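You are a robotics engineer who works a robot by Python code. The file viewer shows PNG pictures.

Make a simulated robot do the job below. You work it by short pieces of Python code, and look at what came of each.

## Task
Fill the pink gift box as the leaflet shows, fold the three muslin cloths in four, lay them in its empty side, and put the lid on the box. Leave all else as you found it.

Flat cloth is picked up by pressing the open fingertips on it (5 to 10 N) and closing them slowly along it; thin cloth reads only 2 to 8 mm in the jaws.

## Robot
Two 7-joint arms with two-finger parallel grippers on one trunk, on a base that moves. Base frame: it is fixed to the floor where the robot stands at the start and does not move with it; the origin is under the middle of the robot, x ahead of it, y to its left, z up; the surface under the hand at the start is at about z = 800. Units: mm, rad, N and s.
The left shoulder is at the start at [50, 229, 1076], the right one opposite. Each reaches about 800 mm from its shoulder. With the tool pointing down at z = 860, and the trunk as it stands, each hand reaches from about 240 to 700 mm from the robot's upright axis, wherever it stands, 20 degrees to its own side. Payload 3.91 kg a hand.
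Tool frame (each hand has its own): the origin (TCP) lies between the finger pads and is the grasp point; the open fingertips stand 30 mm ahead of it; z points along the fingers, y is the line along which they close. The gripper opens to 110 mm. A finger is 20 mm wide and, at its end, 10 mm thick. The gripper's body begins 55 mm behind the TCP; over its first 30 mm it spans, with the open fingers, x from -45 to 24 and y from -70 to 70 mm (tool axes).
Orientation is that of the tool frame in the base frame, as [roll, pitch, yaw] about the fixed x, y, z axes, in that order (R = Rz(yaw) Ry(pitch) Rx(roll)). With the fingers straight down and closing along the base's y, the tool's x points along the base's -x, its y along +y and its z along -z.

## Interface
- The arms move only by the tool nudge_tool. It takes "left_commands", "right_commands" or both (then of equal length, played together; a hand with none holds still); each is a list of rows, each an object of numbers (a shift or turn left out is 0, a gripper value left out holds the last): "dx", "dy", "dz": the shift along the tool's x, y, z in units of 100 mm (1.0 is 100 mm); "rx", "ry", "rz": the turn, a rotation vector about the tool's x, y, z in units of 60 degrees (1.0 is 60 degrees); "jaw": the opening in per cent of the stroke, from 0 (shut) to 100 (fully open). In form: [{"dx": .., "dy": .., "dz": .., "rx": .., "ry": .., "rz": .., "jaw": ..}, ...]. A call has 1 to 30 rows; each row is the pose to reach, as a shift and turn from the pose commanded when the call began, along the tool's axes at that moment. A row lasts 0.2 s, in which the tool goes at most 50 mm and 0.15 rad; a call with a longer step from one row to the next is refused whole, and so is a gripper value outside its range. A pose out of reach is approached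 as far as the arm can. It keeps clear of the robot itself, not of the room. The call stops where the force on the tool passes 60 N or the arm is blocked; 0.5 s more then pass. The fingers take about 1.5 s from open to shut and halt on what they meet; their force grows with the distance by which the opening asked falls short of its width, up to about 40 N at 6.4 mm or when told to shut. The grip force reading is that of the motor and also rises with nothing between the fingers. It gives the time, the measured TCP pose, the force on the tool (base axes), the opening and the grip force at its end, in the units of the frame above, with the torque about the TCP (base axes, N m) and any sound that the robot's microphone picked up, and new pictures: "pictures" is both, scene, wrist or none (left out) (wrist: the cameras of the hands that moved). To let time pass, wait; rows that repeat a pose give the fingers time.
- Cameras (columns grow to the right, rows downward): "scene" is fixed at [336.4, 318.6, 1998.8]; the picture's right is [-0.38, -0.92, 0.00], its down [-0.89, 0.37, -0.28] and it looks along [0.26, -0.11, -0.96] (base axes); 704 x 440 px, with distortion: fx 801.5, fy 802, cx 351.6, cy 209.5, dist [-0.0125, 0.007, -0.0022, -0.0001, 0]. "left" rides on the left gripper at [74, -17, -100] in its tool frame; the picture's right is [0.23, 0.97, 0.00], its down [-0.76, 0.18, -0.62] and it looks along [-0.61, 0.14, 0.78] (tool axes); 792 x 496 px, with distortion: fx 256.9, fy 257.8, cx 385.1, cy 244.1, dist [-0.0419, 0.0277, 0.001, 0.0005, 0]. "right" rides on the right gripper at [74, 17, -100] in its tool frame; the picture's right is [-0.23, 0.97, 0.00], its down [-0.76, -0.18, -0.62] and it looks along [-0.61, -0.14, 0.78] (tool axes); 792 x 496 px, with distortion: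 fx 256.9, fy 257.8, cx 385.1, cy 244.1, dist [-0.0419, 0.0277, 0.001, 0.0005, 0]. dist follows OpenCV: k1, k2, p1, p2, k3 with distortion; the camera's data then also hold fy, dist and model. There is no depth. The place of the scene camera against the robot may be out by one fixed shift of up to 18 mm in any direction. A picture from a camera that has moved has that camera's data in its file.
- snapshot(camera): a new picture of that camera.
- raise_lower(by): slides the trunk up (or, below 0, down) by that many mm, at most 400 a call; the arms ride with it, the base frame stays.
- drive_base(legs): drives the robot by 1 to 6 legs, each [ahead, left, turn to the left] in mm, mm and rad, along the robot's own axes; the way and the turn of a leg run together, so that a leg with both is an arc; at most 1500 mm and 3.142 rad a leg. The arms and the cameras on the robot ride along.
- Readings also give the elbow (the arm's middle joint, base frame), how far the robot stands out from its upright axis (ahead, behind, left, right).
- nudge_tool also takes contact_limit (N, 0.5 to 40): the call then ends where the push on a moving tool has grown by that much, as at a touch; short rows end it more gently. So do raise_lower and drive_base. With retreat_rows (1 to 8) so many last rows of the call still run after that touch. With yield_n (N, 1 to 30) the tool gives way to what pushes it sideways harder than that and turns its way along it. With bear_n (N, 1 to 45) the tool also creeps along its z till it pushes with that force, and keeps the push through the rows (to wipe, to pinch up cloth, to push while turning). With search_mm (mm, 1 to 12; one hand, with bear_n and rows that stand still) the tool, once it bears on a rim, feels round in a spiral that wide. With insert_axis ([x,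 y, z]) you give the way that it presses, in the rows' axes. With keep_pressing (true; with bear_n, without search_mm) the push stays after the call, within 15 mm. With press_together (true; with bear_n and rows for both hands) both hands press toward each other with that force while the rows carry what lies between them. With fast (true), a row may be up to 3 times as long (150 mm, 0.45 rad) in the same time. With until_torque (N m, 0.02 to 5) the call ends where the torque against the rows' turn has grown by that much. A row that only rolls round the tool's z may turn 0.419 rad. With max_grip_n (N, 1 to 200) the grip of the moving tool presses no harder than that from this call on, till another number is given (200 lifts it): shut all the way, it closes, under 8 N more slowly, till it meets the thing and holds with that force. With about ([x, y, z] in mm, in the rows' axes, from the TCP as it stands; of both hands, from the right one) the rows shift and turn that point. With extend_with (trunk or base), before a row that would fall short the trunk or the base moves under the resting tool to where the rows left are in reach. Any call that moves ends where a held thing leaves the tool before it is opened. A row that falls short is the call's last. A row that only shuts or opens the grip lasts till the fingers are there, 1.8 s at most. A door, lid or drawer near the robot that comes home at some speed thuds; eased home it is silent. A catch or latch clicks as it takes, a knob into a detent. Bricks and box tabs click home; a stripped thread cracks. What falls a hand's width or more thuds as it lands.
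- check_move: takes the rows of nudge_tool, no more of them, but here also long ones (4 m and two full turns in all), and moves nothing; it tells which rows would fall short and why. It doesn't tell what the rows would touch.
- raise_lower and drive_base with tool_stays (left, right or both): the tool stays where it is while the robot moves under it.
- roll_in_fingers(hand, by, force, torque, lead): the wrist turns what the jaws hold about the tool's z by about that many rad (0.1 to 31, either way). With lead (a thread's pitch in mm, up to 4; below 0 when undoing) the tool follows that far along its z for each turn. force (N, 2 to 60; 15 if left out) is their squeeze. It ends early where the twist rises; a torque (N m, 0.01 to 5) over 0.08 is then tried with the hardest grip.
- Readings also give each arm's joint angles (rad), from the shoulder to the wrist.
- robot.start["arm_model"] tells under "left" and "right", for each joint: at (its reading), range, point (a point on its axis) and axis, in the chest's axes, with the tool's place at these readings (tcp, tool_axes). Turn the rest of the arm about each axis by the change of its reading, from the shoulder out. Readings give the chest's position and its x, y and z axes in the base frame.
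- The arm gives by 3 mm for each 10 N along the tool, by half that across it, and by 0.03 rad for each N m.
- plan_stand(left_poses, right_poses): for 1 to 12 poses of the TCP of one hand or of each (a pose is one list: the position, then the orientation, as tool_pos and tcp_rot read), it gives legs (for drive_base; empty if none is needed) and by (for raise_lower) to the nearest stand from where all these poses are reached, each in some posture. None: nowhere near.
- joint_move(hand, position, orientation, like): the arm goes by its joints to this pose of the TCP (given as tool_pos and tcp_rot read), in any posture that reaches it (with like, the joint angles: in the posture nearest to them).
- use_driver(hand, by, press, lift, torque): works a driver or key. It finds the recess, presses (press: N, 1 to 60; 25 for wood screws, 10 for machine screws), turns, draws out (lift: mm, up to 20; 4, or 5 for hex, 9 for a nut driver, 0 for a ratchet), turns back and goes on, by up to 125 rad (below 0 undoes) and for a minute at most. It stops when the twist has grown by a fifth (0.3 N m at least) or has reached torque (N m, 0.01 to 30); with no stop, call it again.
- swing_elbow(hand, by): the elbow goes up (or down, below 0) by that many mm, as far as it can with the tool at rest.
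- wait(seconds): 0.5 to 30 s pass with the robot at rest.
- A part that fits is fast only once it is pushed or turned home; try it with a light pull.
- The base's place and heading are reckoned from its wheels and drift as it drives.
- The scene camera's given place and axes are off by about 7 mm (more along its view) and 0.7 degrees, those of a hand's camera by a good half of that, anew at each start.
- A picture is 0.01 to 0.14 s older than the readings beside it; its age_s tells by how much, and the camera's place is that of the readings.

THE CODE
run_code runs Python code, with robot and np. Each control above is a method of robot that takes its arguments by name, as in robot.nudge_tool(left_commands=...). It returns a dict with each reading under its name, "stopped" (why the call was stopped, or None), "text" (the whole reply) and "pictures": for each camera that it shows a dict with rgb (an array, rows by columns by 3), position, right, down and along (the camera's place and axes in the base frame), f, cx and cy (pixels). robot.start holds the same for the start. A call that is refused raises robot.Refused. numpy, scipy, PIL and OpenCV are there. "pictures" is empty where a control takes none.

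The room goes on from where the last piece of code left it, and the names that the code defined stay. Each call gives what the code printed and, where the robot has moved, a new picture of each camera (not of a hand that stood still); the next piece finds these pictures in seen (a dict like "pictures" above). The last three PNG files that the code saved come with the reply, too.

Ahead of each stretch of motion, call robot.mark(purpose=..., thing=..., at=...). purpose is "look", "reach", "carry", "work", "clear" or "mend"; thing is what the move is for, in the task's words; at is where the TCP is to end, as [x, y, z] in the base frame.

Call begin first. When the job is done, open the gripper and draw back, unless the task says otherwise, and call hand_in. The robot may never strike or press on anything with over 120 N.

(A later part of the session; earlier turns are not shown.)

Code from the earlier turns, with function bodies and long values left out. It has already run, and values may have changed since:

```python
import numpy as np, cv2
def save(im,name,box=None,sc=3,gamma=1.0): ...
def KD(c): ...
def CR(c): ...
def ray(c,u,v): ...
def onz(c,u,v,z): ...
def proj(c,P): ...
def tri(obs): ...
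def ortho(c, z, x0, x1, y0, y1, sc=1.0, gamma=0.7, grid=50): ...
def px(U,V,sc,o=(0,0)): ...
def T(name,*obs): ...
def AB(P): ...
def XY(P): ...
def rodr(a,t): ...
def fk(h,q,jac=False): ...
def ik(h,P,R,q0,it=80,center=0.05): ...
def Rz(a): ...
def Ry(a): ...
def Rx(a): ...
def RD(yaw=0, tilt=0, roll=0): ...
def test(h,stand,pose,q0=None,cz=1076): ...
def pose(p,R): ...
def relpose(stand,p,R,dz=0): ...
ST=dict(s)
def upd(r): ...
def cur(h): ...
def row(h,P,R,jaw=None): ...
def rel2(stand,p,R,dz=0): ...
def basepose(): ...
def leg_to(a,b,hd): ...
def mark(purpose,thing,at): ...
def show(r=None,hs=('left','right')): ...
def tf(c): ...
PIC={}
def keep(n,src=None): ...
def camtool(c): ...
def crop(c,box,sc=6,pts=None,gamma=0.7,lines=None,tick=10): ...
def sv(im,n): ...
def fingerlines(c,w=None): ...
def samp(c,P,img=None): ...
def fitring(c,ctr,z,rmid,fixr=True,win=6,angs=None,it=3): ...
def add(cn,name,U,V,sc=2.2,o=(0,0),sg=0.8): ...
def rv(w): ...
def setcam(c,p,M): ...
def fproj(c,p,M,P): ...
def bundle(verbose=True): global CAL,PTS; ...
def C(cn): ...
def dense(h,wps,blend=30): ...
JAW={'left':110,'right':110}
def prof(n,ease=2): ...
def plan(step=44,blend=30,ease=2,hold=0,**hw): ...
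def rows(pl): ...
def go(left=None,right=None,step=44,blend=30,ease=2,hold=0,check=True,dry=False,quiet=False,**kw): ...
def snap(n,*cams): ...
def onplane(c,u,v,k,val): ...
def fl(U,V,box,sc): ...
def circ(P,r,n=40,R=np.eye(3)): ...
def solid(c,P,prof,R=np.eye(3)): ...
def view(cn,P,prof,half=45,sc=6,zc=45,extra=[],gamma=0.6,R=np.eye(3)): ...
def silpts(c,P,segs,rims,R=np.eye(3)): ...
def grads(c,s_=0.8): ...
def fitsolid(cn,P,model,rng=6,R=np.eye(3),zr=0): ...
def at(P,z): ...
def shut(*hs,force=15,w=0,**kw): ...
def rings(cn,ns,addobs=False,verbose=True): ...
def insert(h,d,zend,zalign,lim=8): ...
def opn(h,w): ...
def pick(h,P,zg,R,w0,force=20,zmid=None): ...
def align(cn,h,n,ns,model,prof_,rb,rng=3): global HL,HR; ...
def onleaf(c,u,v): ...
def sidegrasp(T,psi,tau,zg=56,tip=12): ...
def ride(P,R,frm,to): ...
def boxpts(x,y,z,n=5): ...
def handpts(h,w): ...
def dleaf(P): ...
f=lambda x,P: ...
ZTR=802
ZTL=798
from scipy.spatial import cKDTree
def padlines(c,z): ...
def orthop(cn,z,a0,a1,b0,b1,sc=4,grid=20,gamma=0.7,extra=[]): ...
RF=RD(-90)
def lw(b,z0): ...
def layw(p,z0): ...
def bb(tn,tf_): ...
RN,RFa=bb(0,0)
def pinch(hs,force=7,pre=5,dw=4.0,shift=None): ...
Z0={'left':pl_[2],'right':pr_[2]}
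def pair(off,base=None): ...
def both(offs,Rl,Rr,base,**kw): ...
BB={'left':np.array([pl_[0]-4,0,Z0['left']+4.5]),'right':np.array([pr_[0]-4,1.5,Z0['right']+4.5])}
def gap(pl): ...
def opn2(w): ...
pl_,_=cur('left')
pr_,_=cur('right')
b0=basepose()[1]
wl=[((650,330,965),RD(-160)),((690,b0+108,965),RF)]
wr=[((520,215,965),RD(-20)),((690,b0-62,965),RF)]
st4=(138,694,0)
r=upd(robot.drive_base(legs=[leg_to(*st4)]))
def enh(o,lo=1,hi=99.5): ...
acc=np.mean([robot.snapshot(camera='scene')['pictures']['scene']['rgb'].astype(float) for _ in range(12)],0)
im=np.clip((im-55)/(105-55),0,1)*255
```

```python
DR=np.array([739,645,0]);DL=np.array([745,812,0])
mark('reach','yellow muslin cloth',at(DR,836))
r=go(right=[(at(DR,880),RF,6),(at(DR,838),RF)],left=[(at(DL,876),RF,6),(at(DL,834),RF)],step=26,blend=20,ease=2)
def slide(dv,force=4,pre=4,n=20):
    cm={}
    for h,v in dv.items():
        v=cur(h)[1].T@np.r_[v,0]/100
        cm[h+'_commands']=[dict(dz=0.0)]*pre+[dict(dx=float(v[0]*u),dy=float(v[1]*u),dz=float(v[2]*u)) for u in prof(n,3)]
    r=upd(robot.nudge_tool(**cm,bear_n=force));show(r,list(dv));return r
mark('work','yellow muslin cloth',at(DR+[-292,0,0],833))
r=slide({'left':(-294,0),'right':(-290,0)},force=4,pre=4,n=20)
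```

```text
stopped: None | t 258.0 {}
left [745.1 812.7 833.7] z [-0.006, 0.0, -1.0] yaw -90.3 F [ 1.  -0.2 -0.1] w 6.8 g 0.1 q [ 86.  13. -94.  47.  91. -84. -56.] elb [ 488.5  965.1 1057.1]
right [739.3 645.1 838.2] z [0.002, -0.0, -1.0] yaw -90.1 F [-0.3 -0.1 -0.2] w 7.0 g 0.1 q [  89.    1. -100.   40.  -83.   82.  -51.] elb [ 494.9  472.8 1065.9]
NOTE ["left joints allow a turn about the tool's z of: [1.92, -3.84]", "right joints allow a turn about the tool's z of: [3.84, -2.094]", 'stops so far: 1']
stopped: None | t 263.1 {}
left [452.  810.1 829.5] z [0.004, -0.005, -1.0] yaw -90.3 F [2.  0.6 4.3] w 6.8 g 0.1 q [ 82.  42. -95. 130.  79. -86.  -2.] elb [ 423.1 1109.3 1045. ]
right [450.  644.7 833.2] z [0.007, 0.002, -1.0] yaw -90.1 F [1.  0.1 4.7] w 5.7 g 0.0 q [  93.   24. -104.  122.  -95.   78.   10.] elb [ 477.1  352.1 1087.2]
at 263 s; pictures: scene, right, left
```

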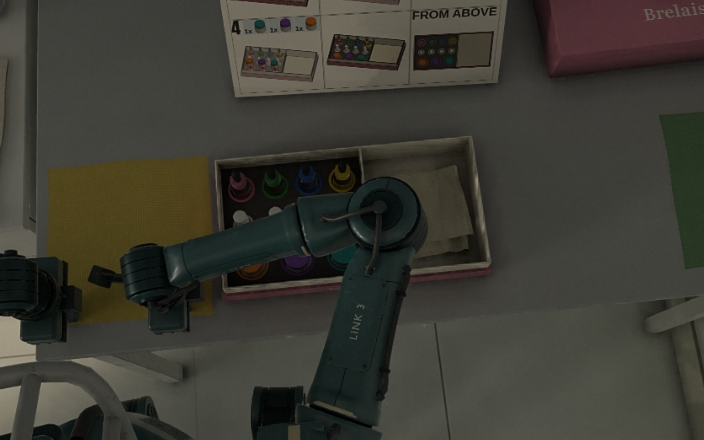

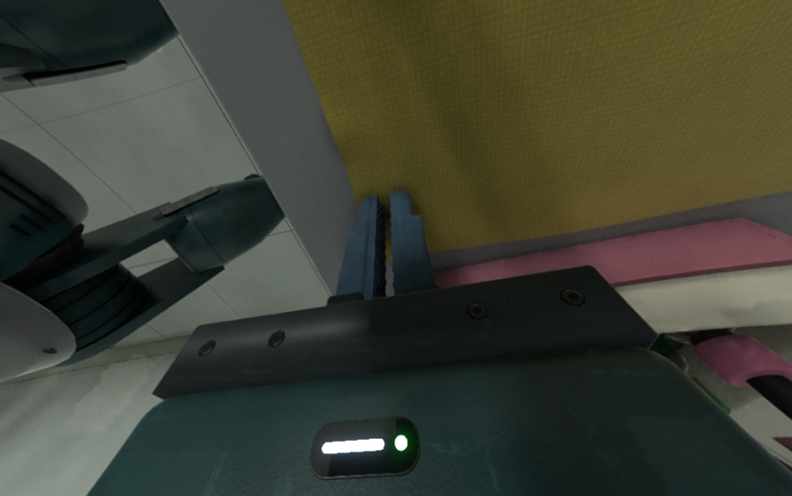

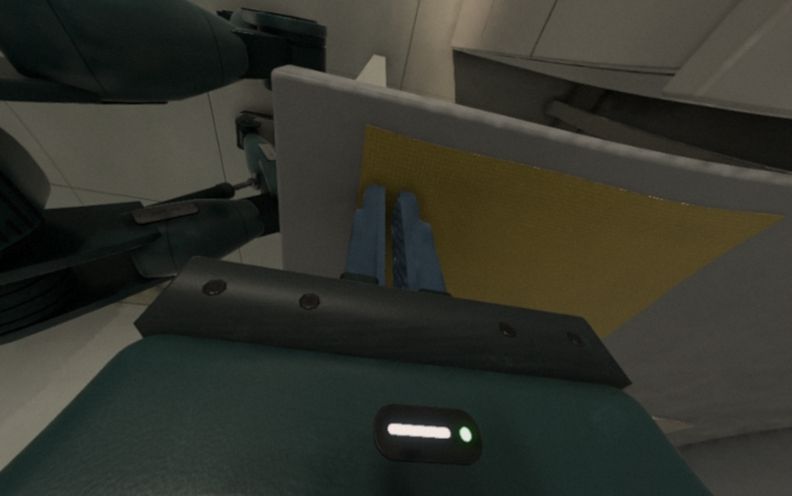

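```python
PR=np.array([551,637,0]);PL=np.array([553,814,0])
pl_,_=cur('left');pr_,_=cur('right')
mark('reach','yellow muslin cloth',at(PR,840))
r=go(right=[(at(pr_,862),RF,10),(at(PR,862),RF,44),(at(PR,840),RF)],left=[(at(pl_,858),RF,10),(at(PL,858),RF,44),(at(PL,836),RF)],step=22,blend=12,ease=2)
snap(46,'right','left')
sv(np.hstack([orthop('L46',ZTL,400,710,740,870,4,grid=10),orthop('R46',ZTR,400,710,580,710,4,grid=10)]),'a.png')
```

```text
stopped: None | t 265.3 {}
left [552.1 814.9 834.3] z [-0.007, 0.005, -1.0] yaw -89.8 F [ 0.3 -0.  -0.1] w 44.5 g 0.1 q [ 85.  38. -94. 109.  84. -85. -19.] elb [ 438.2 1089.9 1052.1]
right [549.6 637.  838. ] z [-0.006, -0.004, -1.0] yaw -90.1 F [-0.1 -0.1  0.1] w 43.4 g 0.1 q [  92.   24. -101.  103.  -90.   80.  -10.] elb [ 477.2  352.  1083.3]
NOTE ["left joints allow a turn about the tool's z of: [2.618, -3.316]", "right joints allow a turn about the tool's z of: [3.142, -2.793]", 'stops so far: 1']
at 265 s; pictures: scene, right, left, a.png
```

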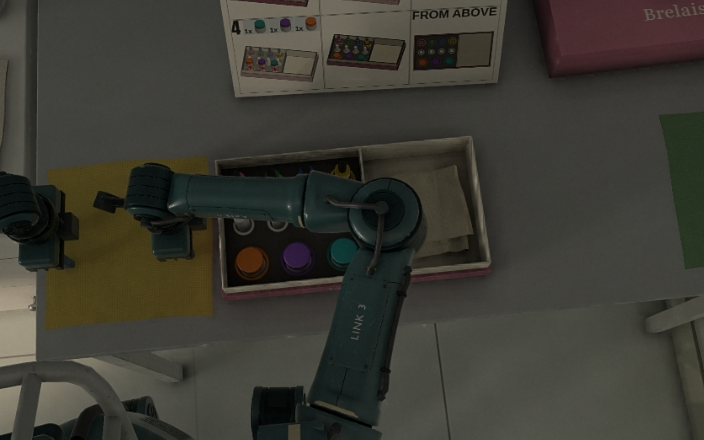

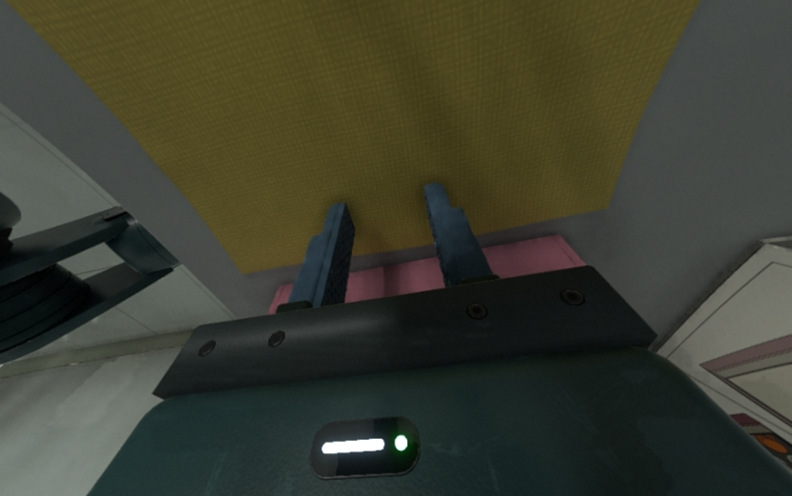

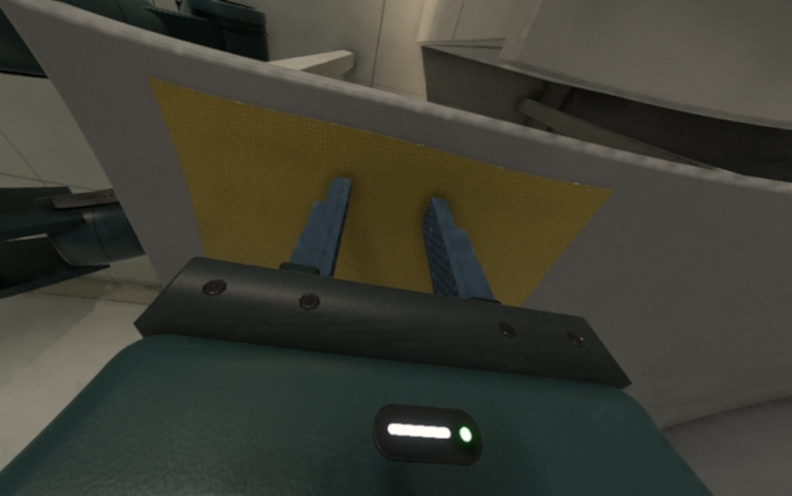

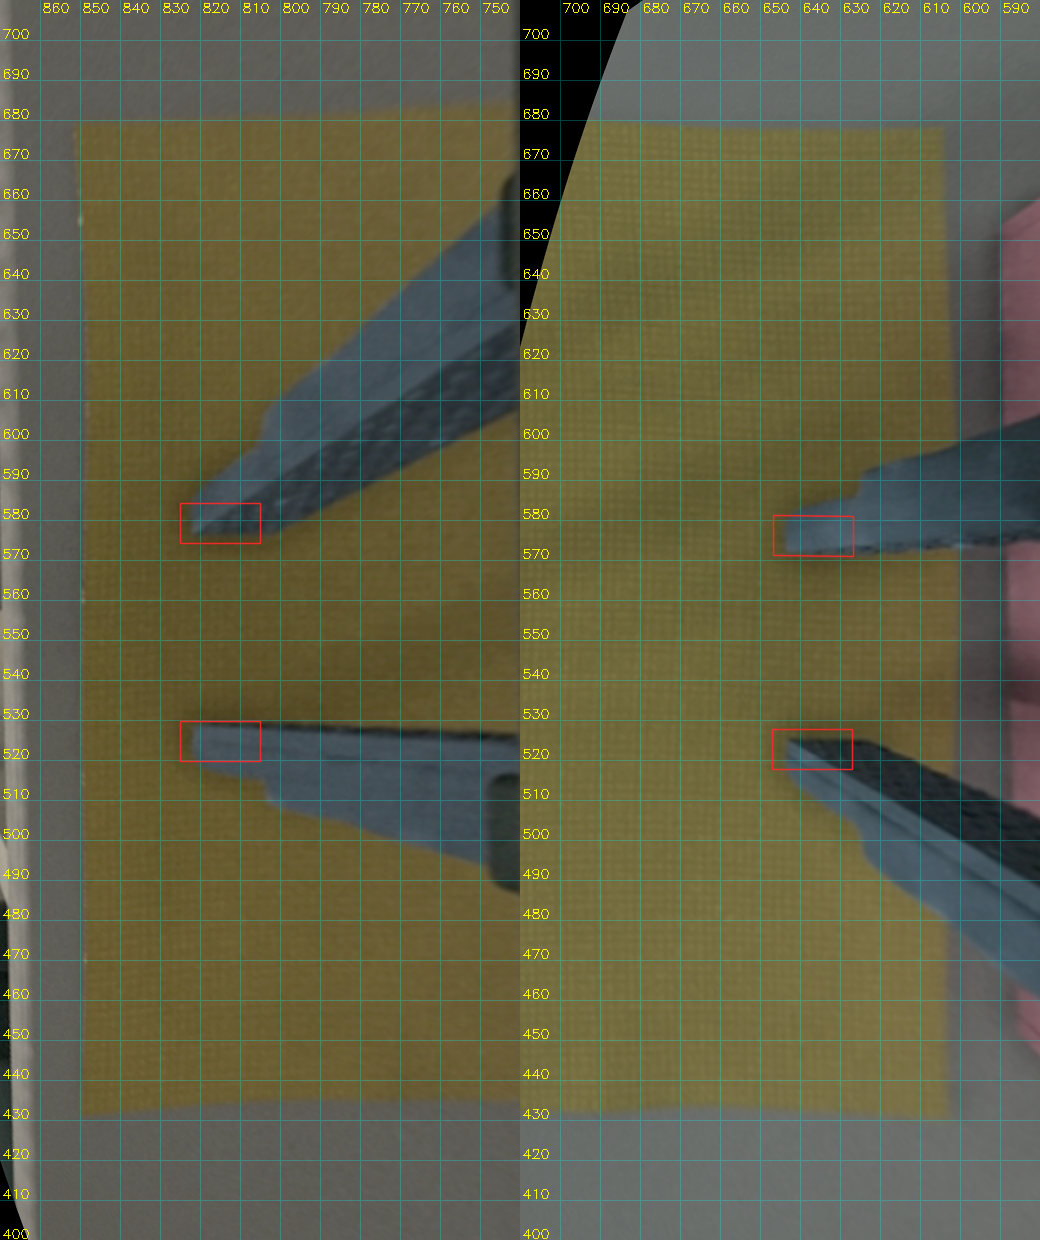

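```python
mark('work','yellow muslin cloth',(555,637,833))
pl_,_=cur('left');pr_,_=cur('right')
r=go(left=[(pl_+[4.9,0,0],RF)],right=[(pr_+[5.6,0,0],RF)],step=8,ease=1,quiet=True)
r=pinch(['left','right'],force=7,pre=4)
assert 1<ST['left_gripper_width']<4 and 1<ST['right_gripper_width']<4
pl_,_=cur('left');pr_,_=cur('right');Z0={'left':pl_[2],'right':pr_[2]}
B0={'left':pl_+[0,1,0],'right':pr_+[0,-1,0]}
mark('work','yellow muslin cloth',pr_+[128,0,7])
r=both(np.array([[-8,0,70],[-30,0,134]]),RF,RF,B0,step=18,blend=20,quiet=True)
snap(47,'left')
r=both(np.array([[-12,0,130],[18,0,106],[126,0,7]]),RF,RF,B0,step=15,blend=8,quiet=True)
pl_,_=cur('left');pr_,_=cur('right')
mark('clear','yellow muslin cloth',pr_+[22,0,70])
opn2(20)
r=go(left=[(pl_+[20,0,5],RF),(pl_+[24,0,75],RF)],right=[(pr_+[20,0,5],RF),(pr_+[24,0,75],RF)],step=16,blend=8,ease=2)
snap(48,'scene','left','right')
sv(np.hstack([orthop('L48',ZTL,520,740,700,880,4),orthop('R48',ZTR,520,740,560,740,4)]),'a.png')
```

```text
NOTE ["left joints allow a turn about the tool's z of: [2.618, -3.316]", "right joints allow a turn about the tool's z of: [3.142, -2.793]", 'stops so far: 1']
stopped: None | t 274.8 {}
left [557.  814.3 829.2] z [0.011, 0.002, -1.0] yaw -90.0 F [ 1.7 -0.1  7.6] w 2.1 g 12.3 q [ 84.  38. -93. 108.  83. -85. -19.] elb [ 438.3 1089.8 1048.1]
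right [555.7 637.2 834.4] z [0.006, 0.01, -1.0] yaw -89.7 F [-0.1 -0.3  7. ] w 2.9 g 15.3 q [  91.   24. -101.  102.  -91.   79.  -12.] elb [ 476.3  350.5 1079.9]
NOTE ["left joints allow a turn about the tool's z of: [2.618, -3.316]", "right joints allow a turn about the tool's z of: [3.665, -2.793]", 'stops so far: 1']
NOTE ["left joints allow a turn about the tool's z of: [2.269, -3.665]", "right joints allow a turn about the tool's z of: [3.665, -2.269]", 'stops so far: 1']
stopped: None | t 283.7 {}
left [706.3 814.8 911.3] z [-0.002, -0.007, -1.0] yaw -90.0 F [0.7 0.1 0. ] w 20.0 g 0.0 q [ 92.  21. -88.  66.  91. -93. -46.] elb [ 477.9 1011.  1086.1]
right [705.6 635.4 916.7] z [-0.004, 0.003, -1.0] yaw -89.7 F [-0.3 -0.3  0.2] w 20.0 g 0.0 q [ 96.  10. -95.  59. -83.  89. -42.] elb [ 492.7  423.1 1107. ]
NOTE ["left joints allow a turn about the tool's z of: [2.094, -3.665]", "right joints allow a turn about the tool's z of: [3.665, -2.269]", 'stops so far: 1']
at 284 s; pictures: scene, right, left, a.png
```

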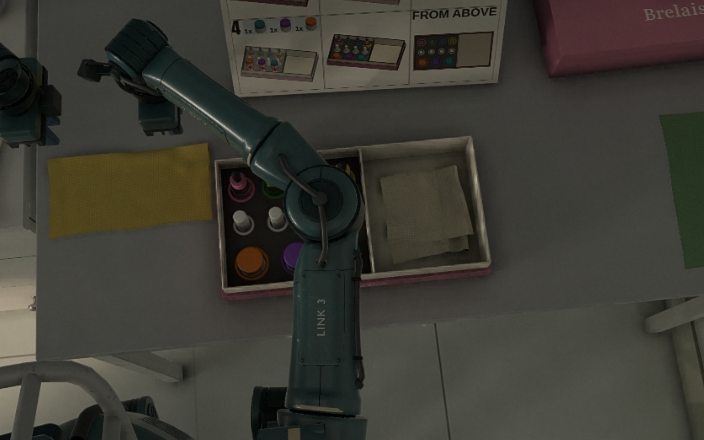

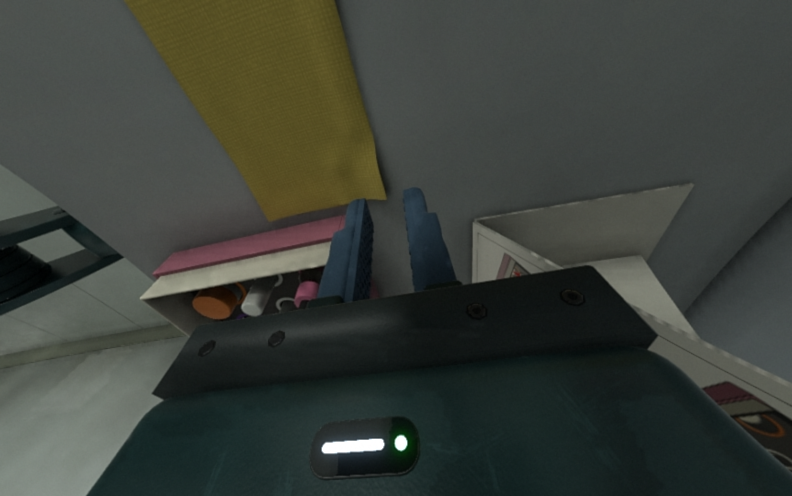

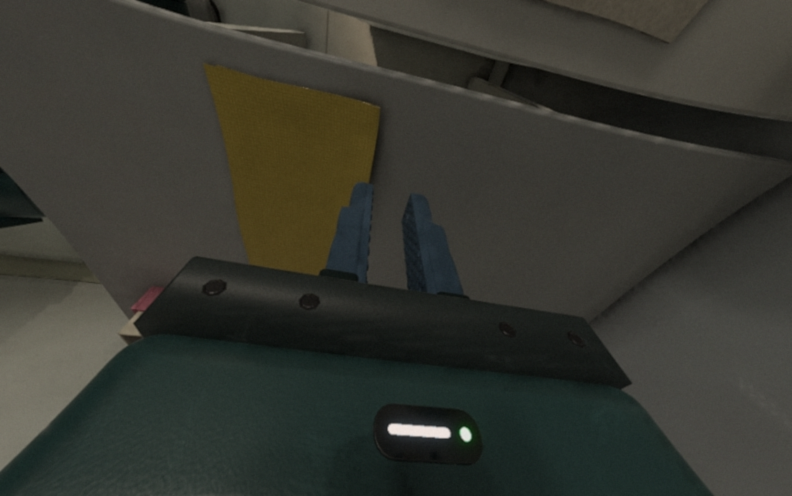

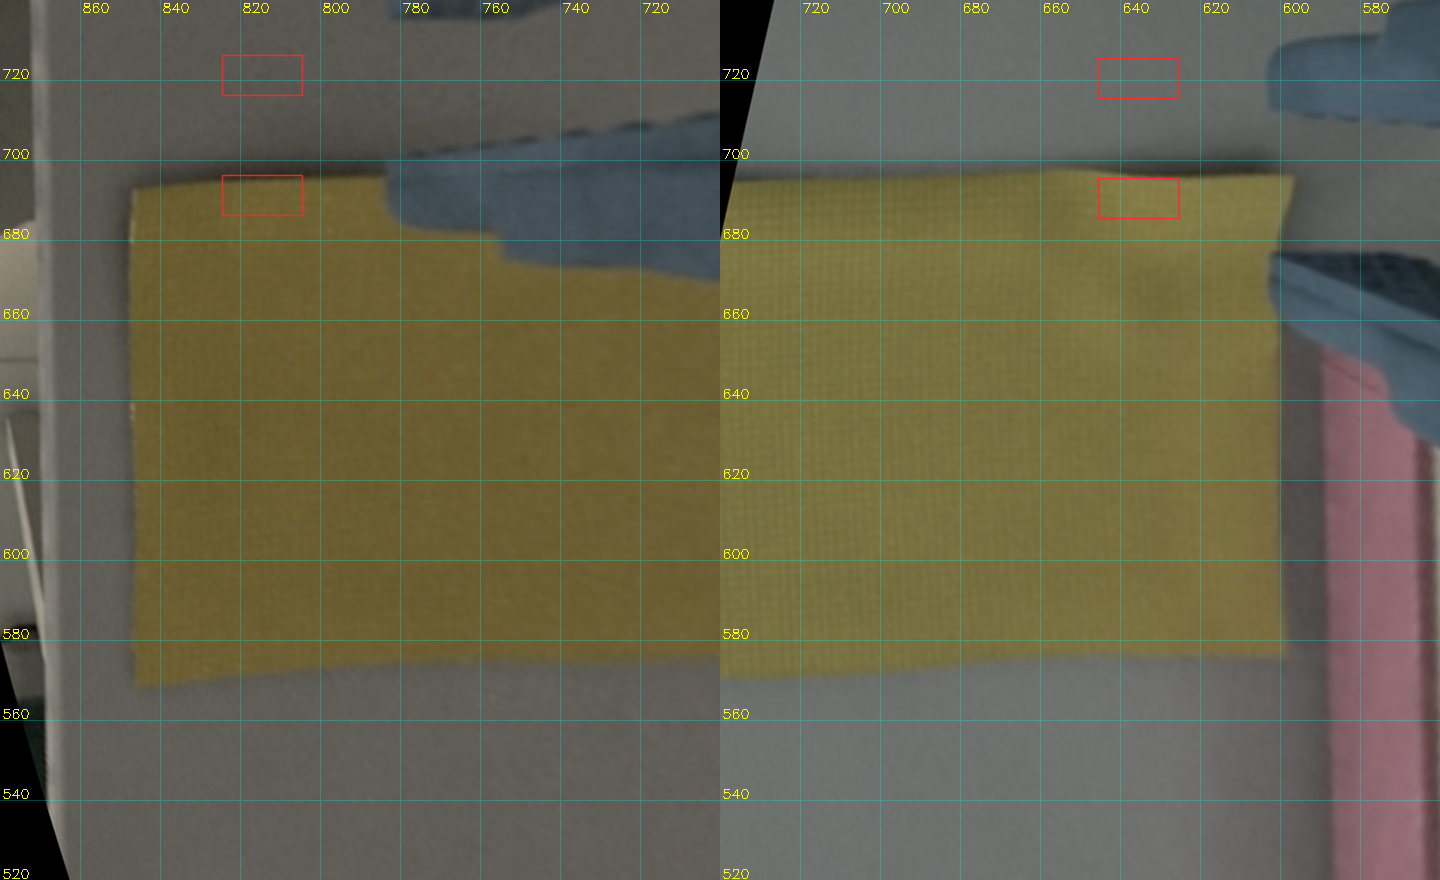

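```python
print(basepose(), cur('left'), cur('right'))
```

```text
(np.float64(135.22664220909678), np.float64(682.5759556539133), np.float64(0.4583662361046558)) (array([706.3, 814.8, 911.3]), array([[-0.,  1., -0.],
       [ 1.,  0., -0.],
       [-0., -0., -1.]])) (array([705.6, 635.4, 916.7]), array([[-0.,  1., -0.],
       [ 1.,  0.,  0.],
       [ 0., -0., -1.]]))
at 284 s; pictures: none, as the robot has not moved
```

```python
snap(49,'left','right','scene')
sv(np.vstack([PIC['L49']['rgb'],PIC['R49']['rgb']]),'a.png')
sv(ortho(C('S49'),800,380,1060,-420,870,1.2,grid=50),'b.png')
o1=orthop('L49',800,540,730,570,880,3);o2=orthop('R49',804,540,730,570,880,3)
sv(np.vstack([o1,o2]),'c.png')
show()
```

```text
left [706.3 814.8 911.3] z [-0.002, -0.007, -1.0] yaw -90.0 F [0.7 0.1 0. ] w 20.0 g 0.0 q [ 92.  21. -88.  66.  91. -93. -46.] elb [ 477.9 1011.  1086.1]
right [705.6 635.4 916.7] z [-0.004, 0.003, -1.0] yaw -89.7 F [-0.3 -0.3  0.2] w 20.0 g 0.0 q [ 96.  10. -95.  59. -83.  89. -42.] elb [ 492.7  423.1 1107. ]
at 284 s; pictures: a.png, b.png, c.png
```

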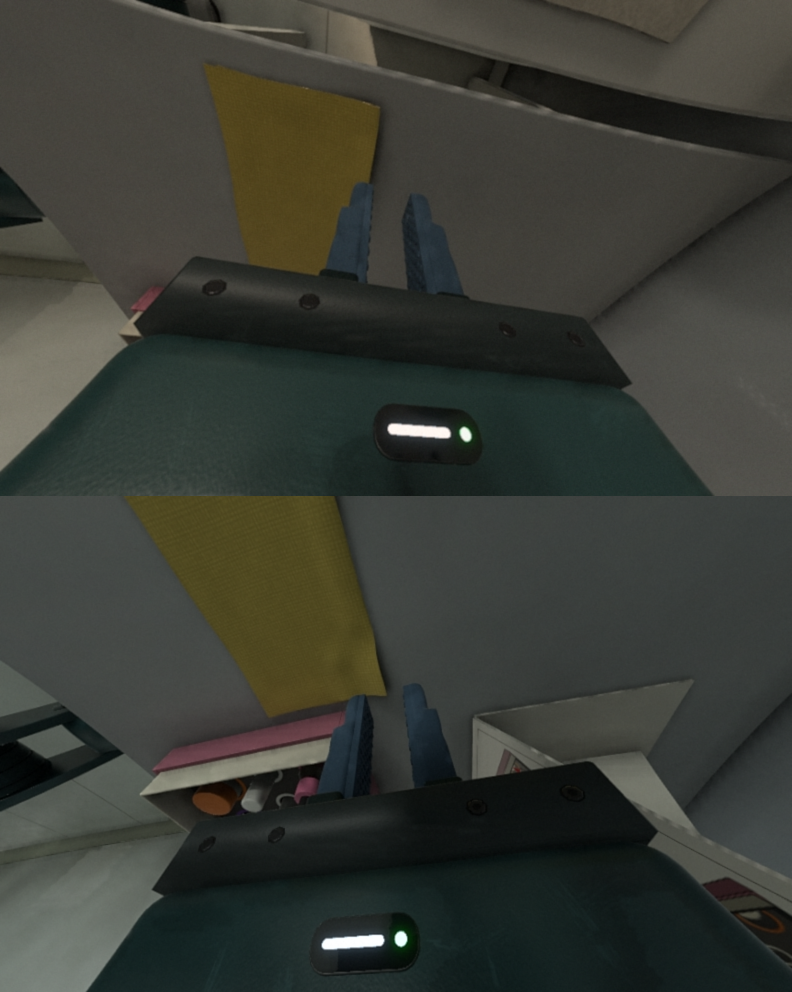

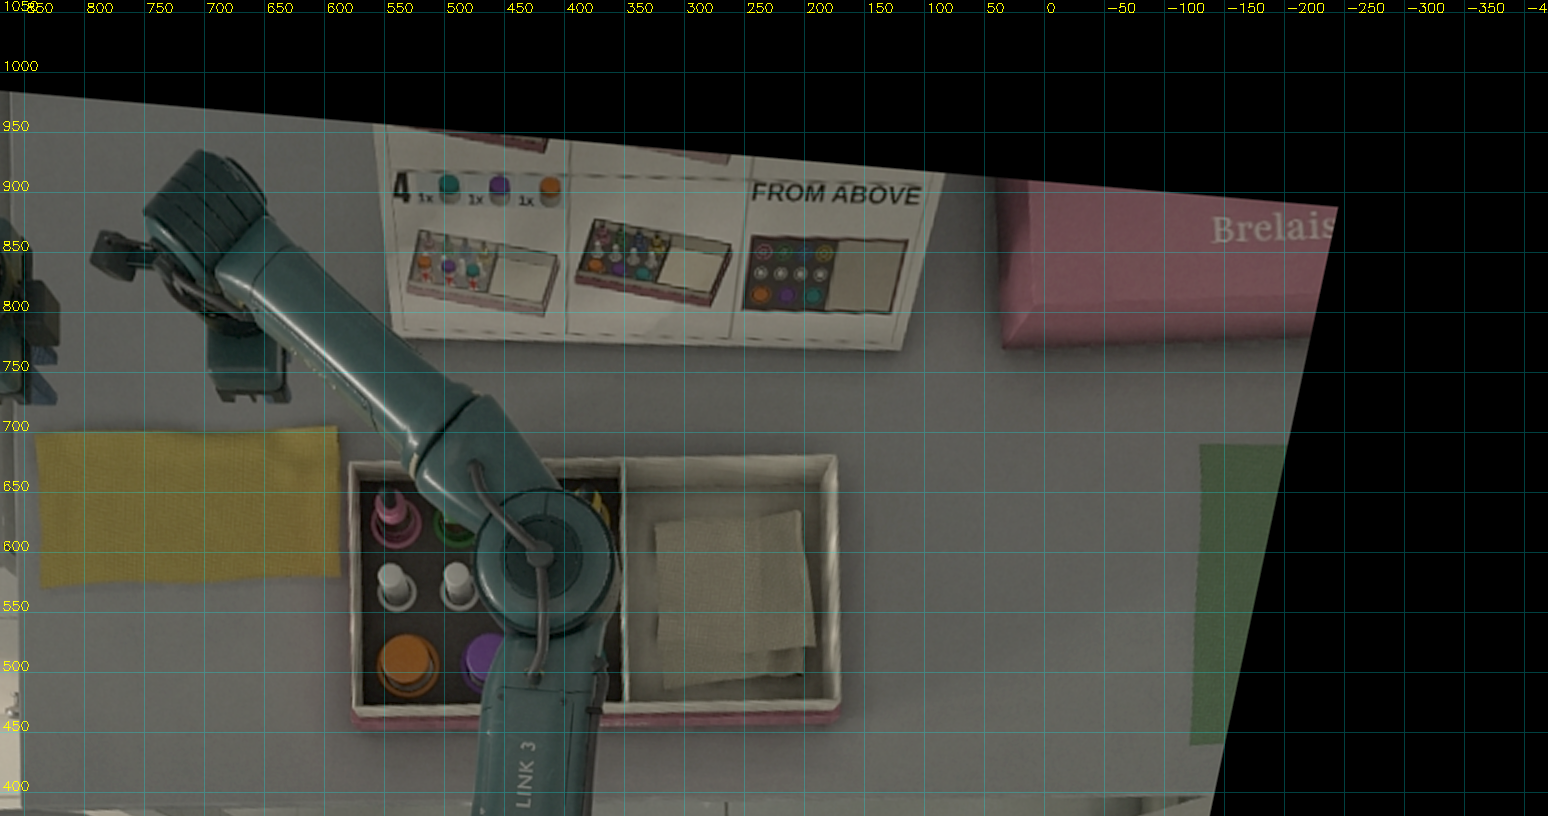

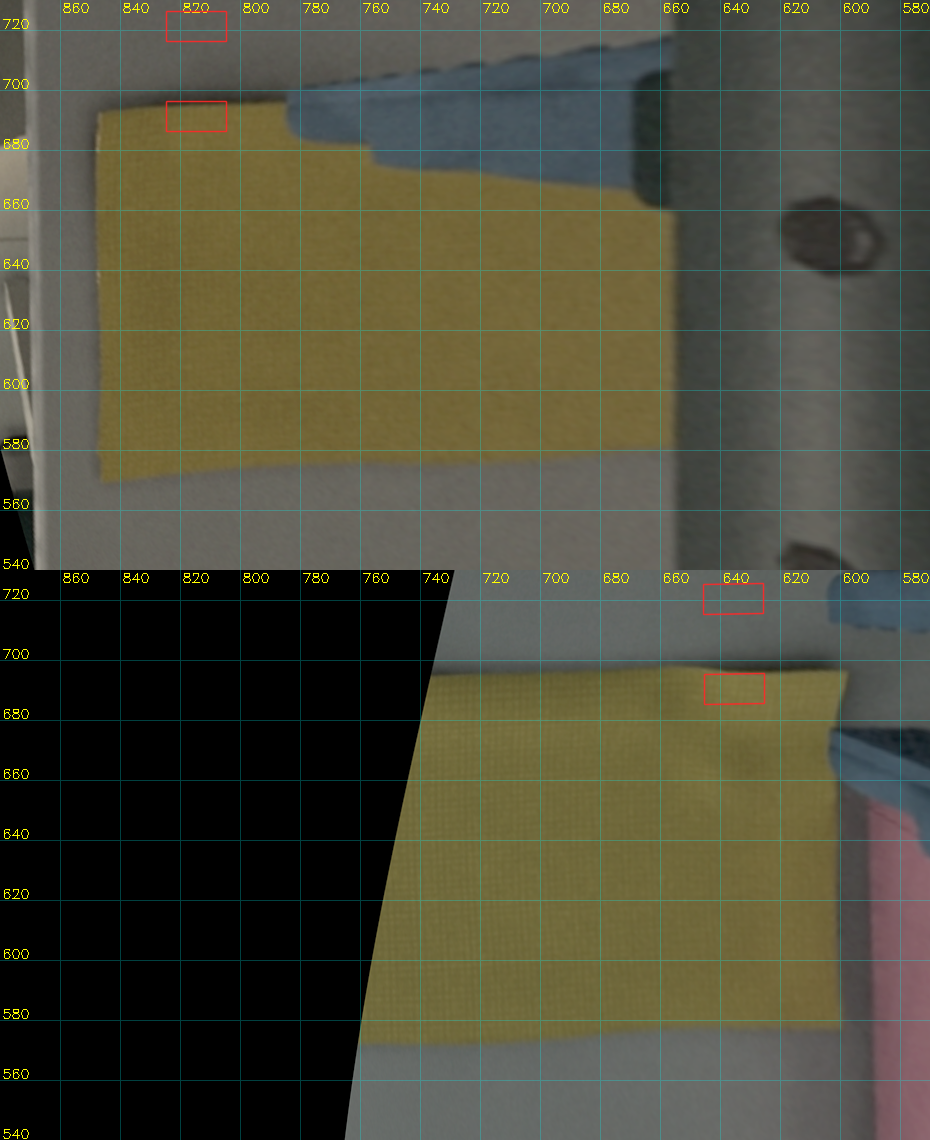

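```python
RN=RD(0);RFa=RD(-180)
PN=np.array([574.5,723.5,841]);PF=np.array([688,723.5,842])
wr=[((600,660,905),RD(-30),34),(at(PN,880),RN,54),(at(PN,843),RN)]
wl=[((700,790,905),RD(-150),30),(at(PF,878),RFa,46),(at(PF,842),RFa)]
pl=plan(left=wl,right=wr);print(gap(pl))
go(left=wl,right=wr,dry=True)
```

```text
[34, 27, 23, 25, 36, 42, 43, 44, 39, 25, 19, 17, 20, 20, 20]
15 rows: every row is in reach
at 284 s; pictures: scene
```

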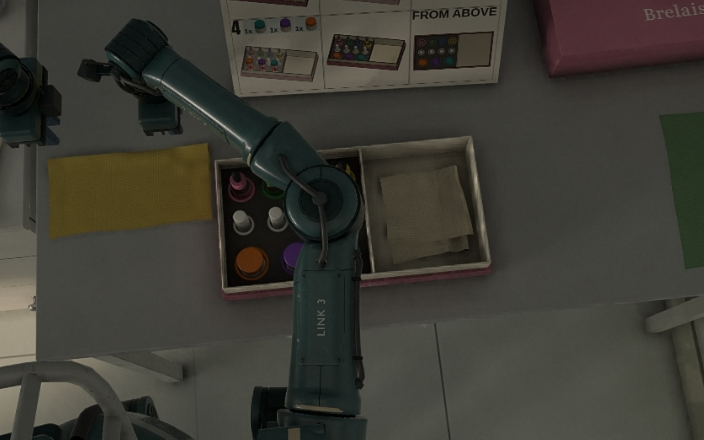

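```python
mark('reach','yellow muslin cloth',at(PN,833))
go(left=wl,right=wr)
snap(50,'left','right')
o1=orthop('L50',ZTL+2,540,730,570,880,3);o2=orthop('R50',ZTR+2,540,730,570,880,3)
sv(np.vstack([o1,o2]),'c.png')
```

```text
stopped: None | t 287.0 {}
left [688.3 723.7 841.2] z [-0.0, 0.007, -1.0] yaw -179.7 F [-0.  -0.3 -0.5] w 45.0 g 0.0 q [  85.   10.  -91.   62.   87.  -86. -127.] elb [ 490.4  947.8 1053.1]
right [574.9 723.8 842.1] z [0.007, -0.002, -1.0] yaw -0.2 F [-0.  -0.2  0.3] w 53.0 g 0.1 q [  89.    8.  -97.   86.  -91.   83. -101.] elb [ 494.9  436.3 1072. ]
NOTE ["left joints allow a turn about the tool's z of: [0.698, -5.236]", "right joints allow a turn about the tool's z of: [4.712, -1.222]", 'stops so far: 1']
at 287 s; pictures: scene, right, left, c.png
```

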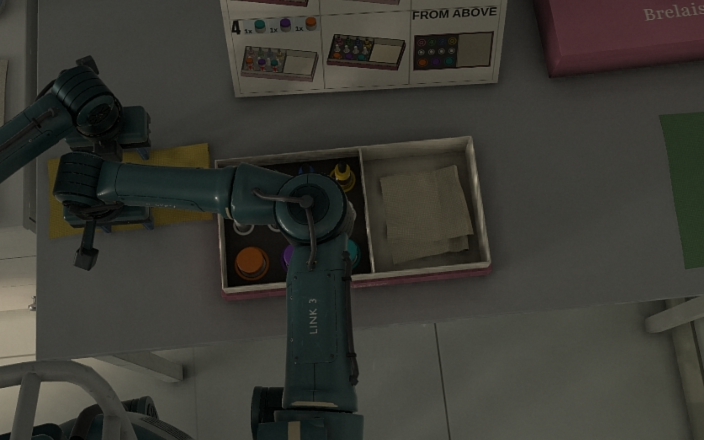

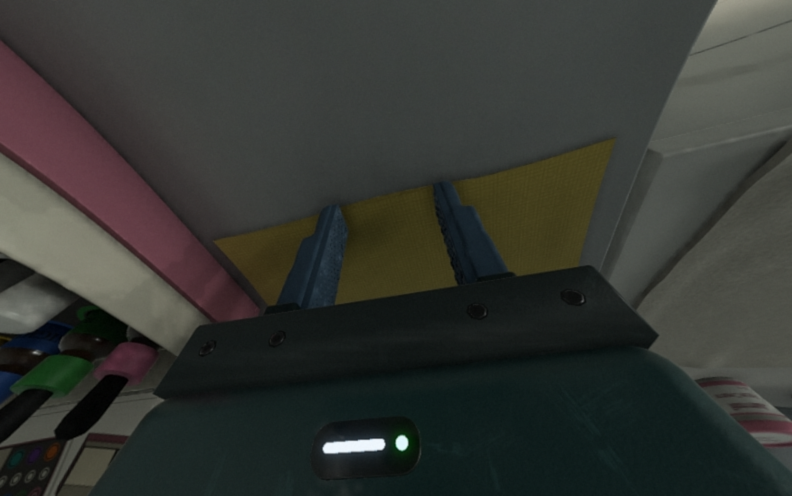

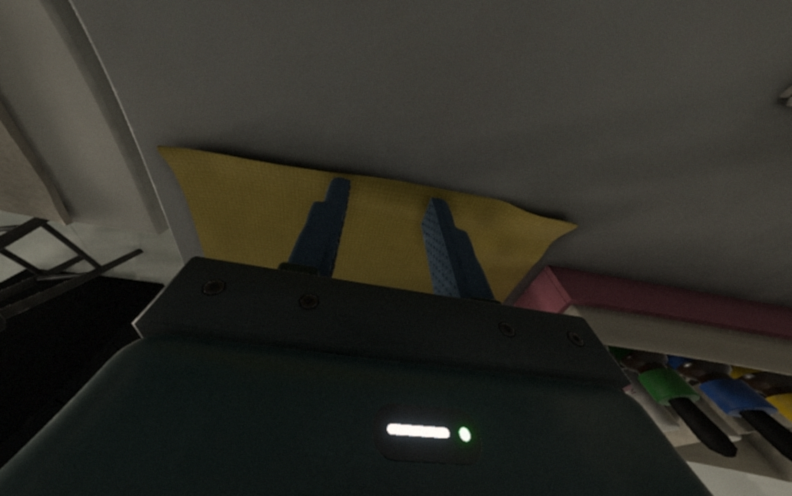

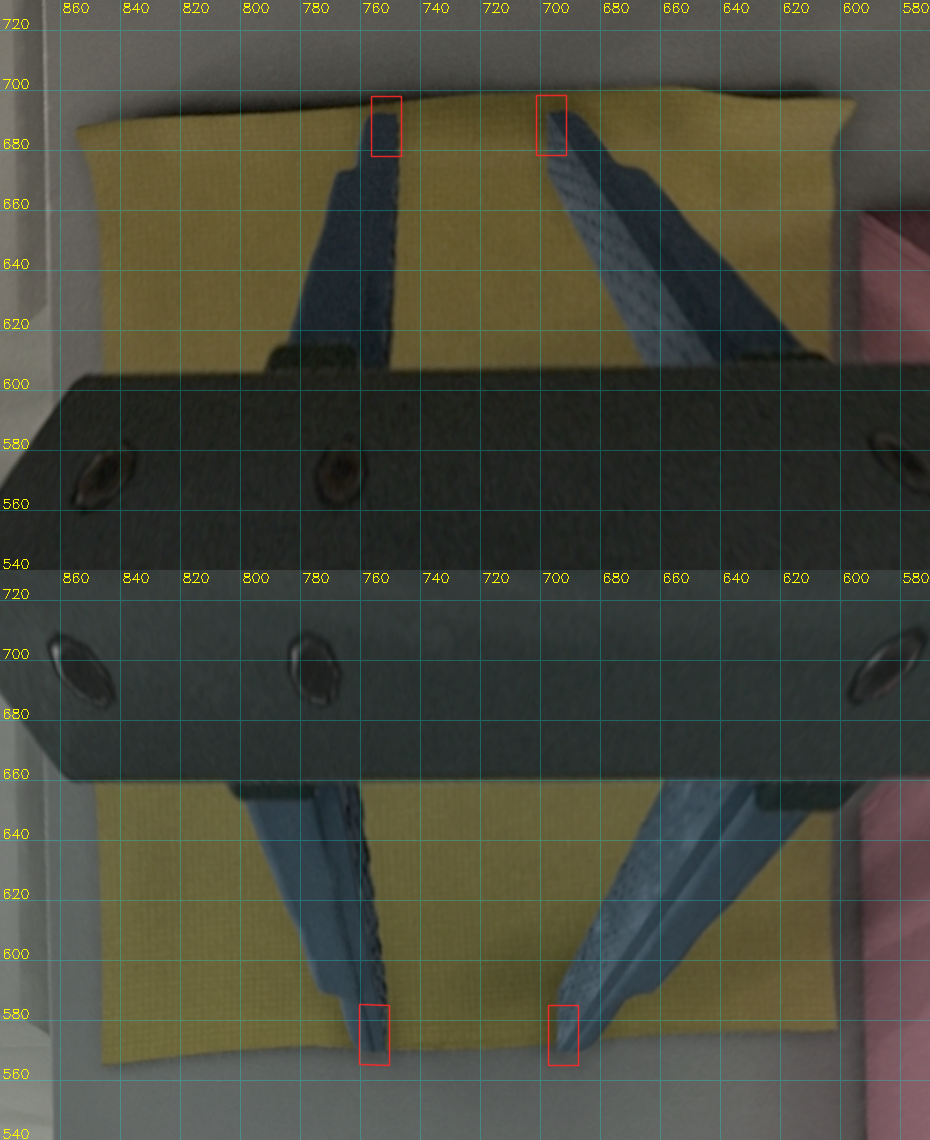

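```python
mark('work','yellow muslin cloth',at(PN,833))
r=pinch(['left','right'],9,pre=6)
snap(51,'left','right')
sv(np.vstack([crop(PIC['R51'],(250,130,550,290),3),crop(PIC['L51'],(250,130,550,290),3)]),'c.png')
```

```text
stopped: None | t 294.2 {}
left [687.8 722.6 828.8] z [0.001, -0.0, -1.0] yaw -179.9 F [-1.6  0.5  8.7] w 1.8 g 39.7 q [  84.    9.  -91.   62.   85.  -85. -127.] elb [ 489.9  946.7 1044.8]
right [575.6 723.2 834.2] z [0.012, 0.004, -1.0] yaw -0.2 F [ 1.1 -0.9  9.1] w 2.6 g 39.8 q [  88.    8.  -98.   86.  -92.   81. -101.] elb [ 494.   436.  1066.9]
at 294 s; pictures: scene, right, left, c.png
```

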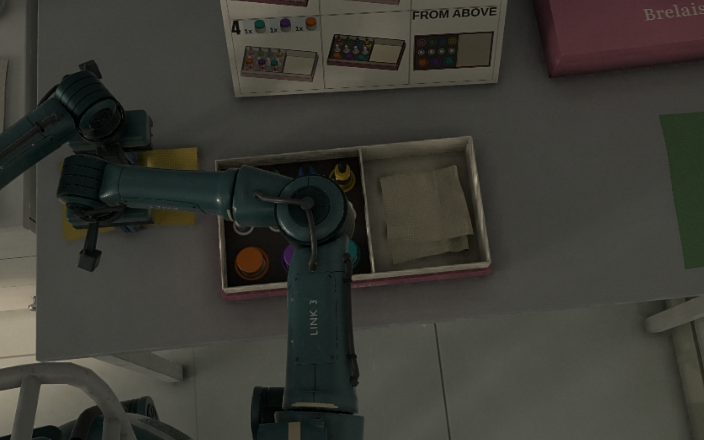

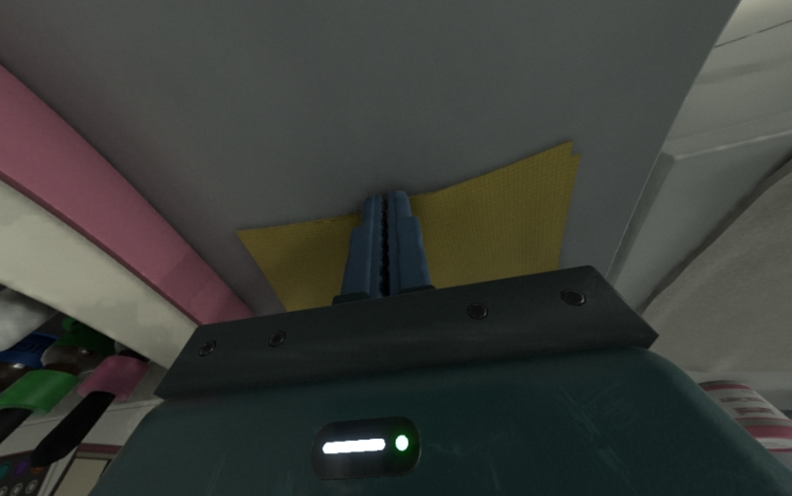

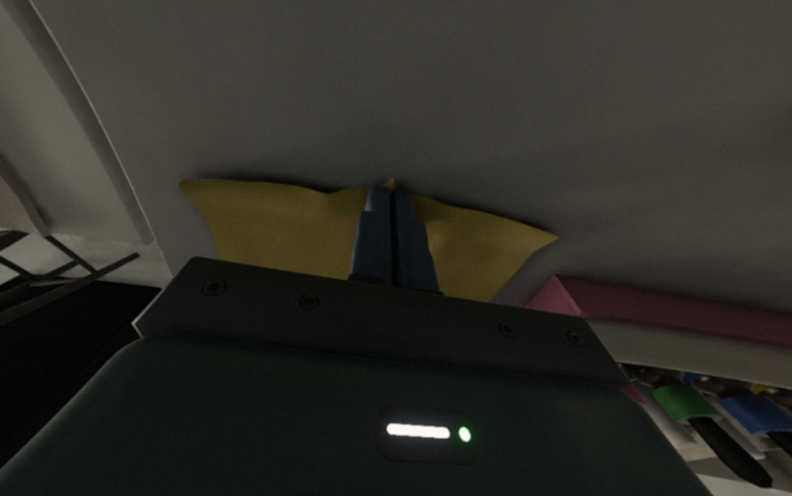

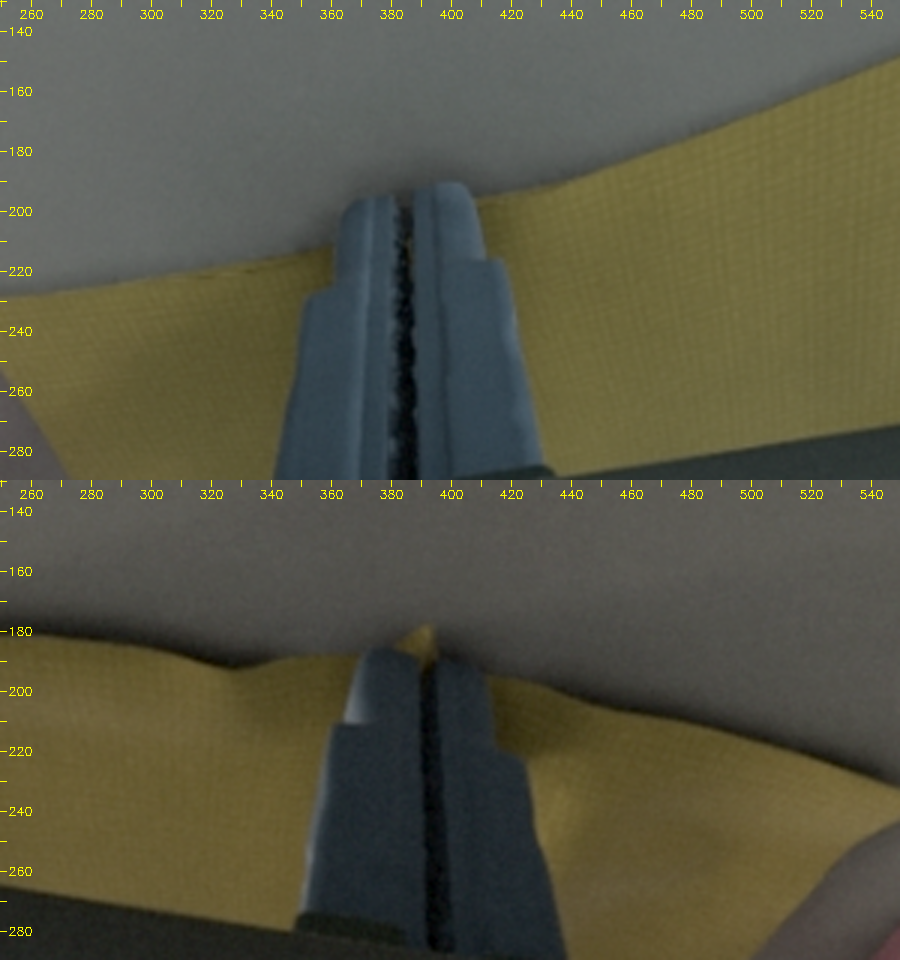

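```python
BY={'left':np.array([688.5,723.0,829.0]),'right':np.array([574.5,723.2,833.8])}
mark('work','yellow muslin cloth',BY['right']+[-10,0,42])
both([np.array([-10,0,42.])],RFa,RN,BY,step=20)
snap(52,'left','right')
sv(np.vstack([crop(PIC['R52'],(200,100,600,300),3),crop(PIC['L52'],(200,100,600,300),3)]),'c.png')
```

```text
stopped: None | t 295.4 {}
left [678.6 723.4 865.7] z [-0.002, 0.002, -1.0] yaw -179.9 F [-3.  -0.2 -0.1] w 1.8 g 39.9 q [  87.   11.  -89.   67.   87.  -89. -125.] elb [ 490.   957.  1061.9]
right [564.9 722.7 871.4] z [-0.0, -0.006, -1.0] yaw -0.2 F [ 3.1 -0.1 -0.1] w 2.6 g 40.2 q [  92.    8.  -95.   89.  -88.   85. -100.] elb [ 493.9  432.9 1086.1]
NOTE ["left joints allow a turn about the tool's z of: [0.698, -5.236]", "right joints allow a turn about the tool's z of: [4.712, -1.222]", 'stops so far: 1']
at 295 s; pictures: scene, right, left, c.png
```

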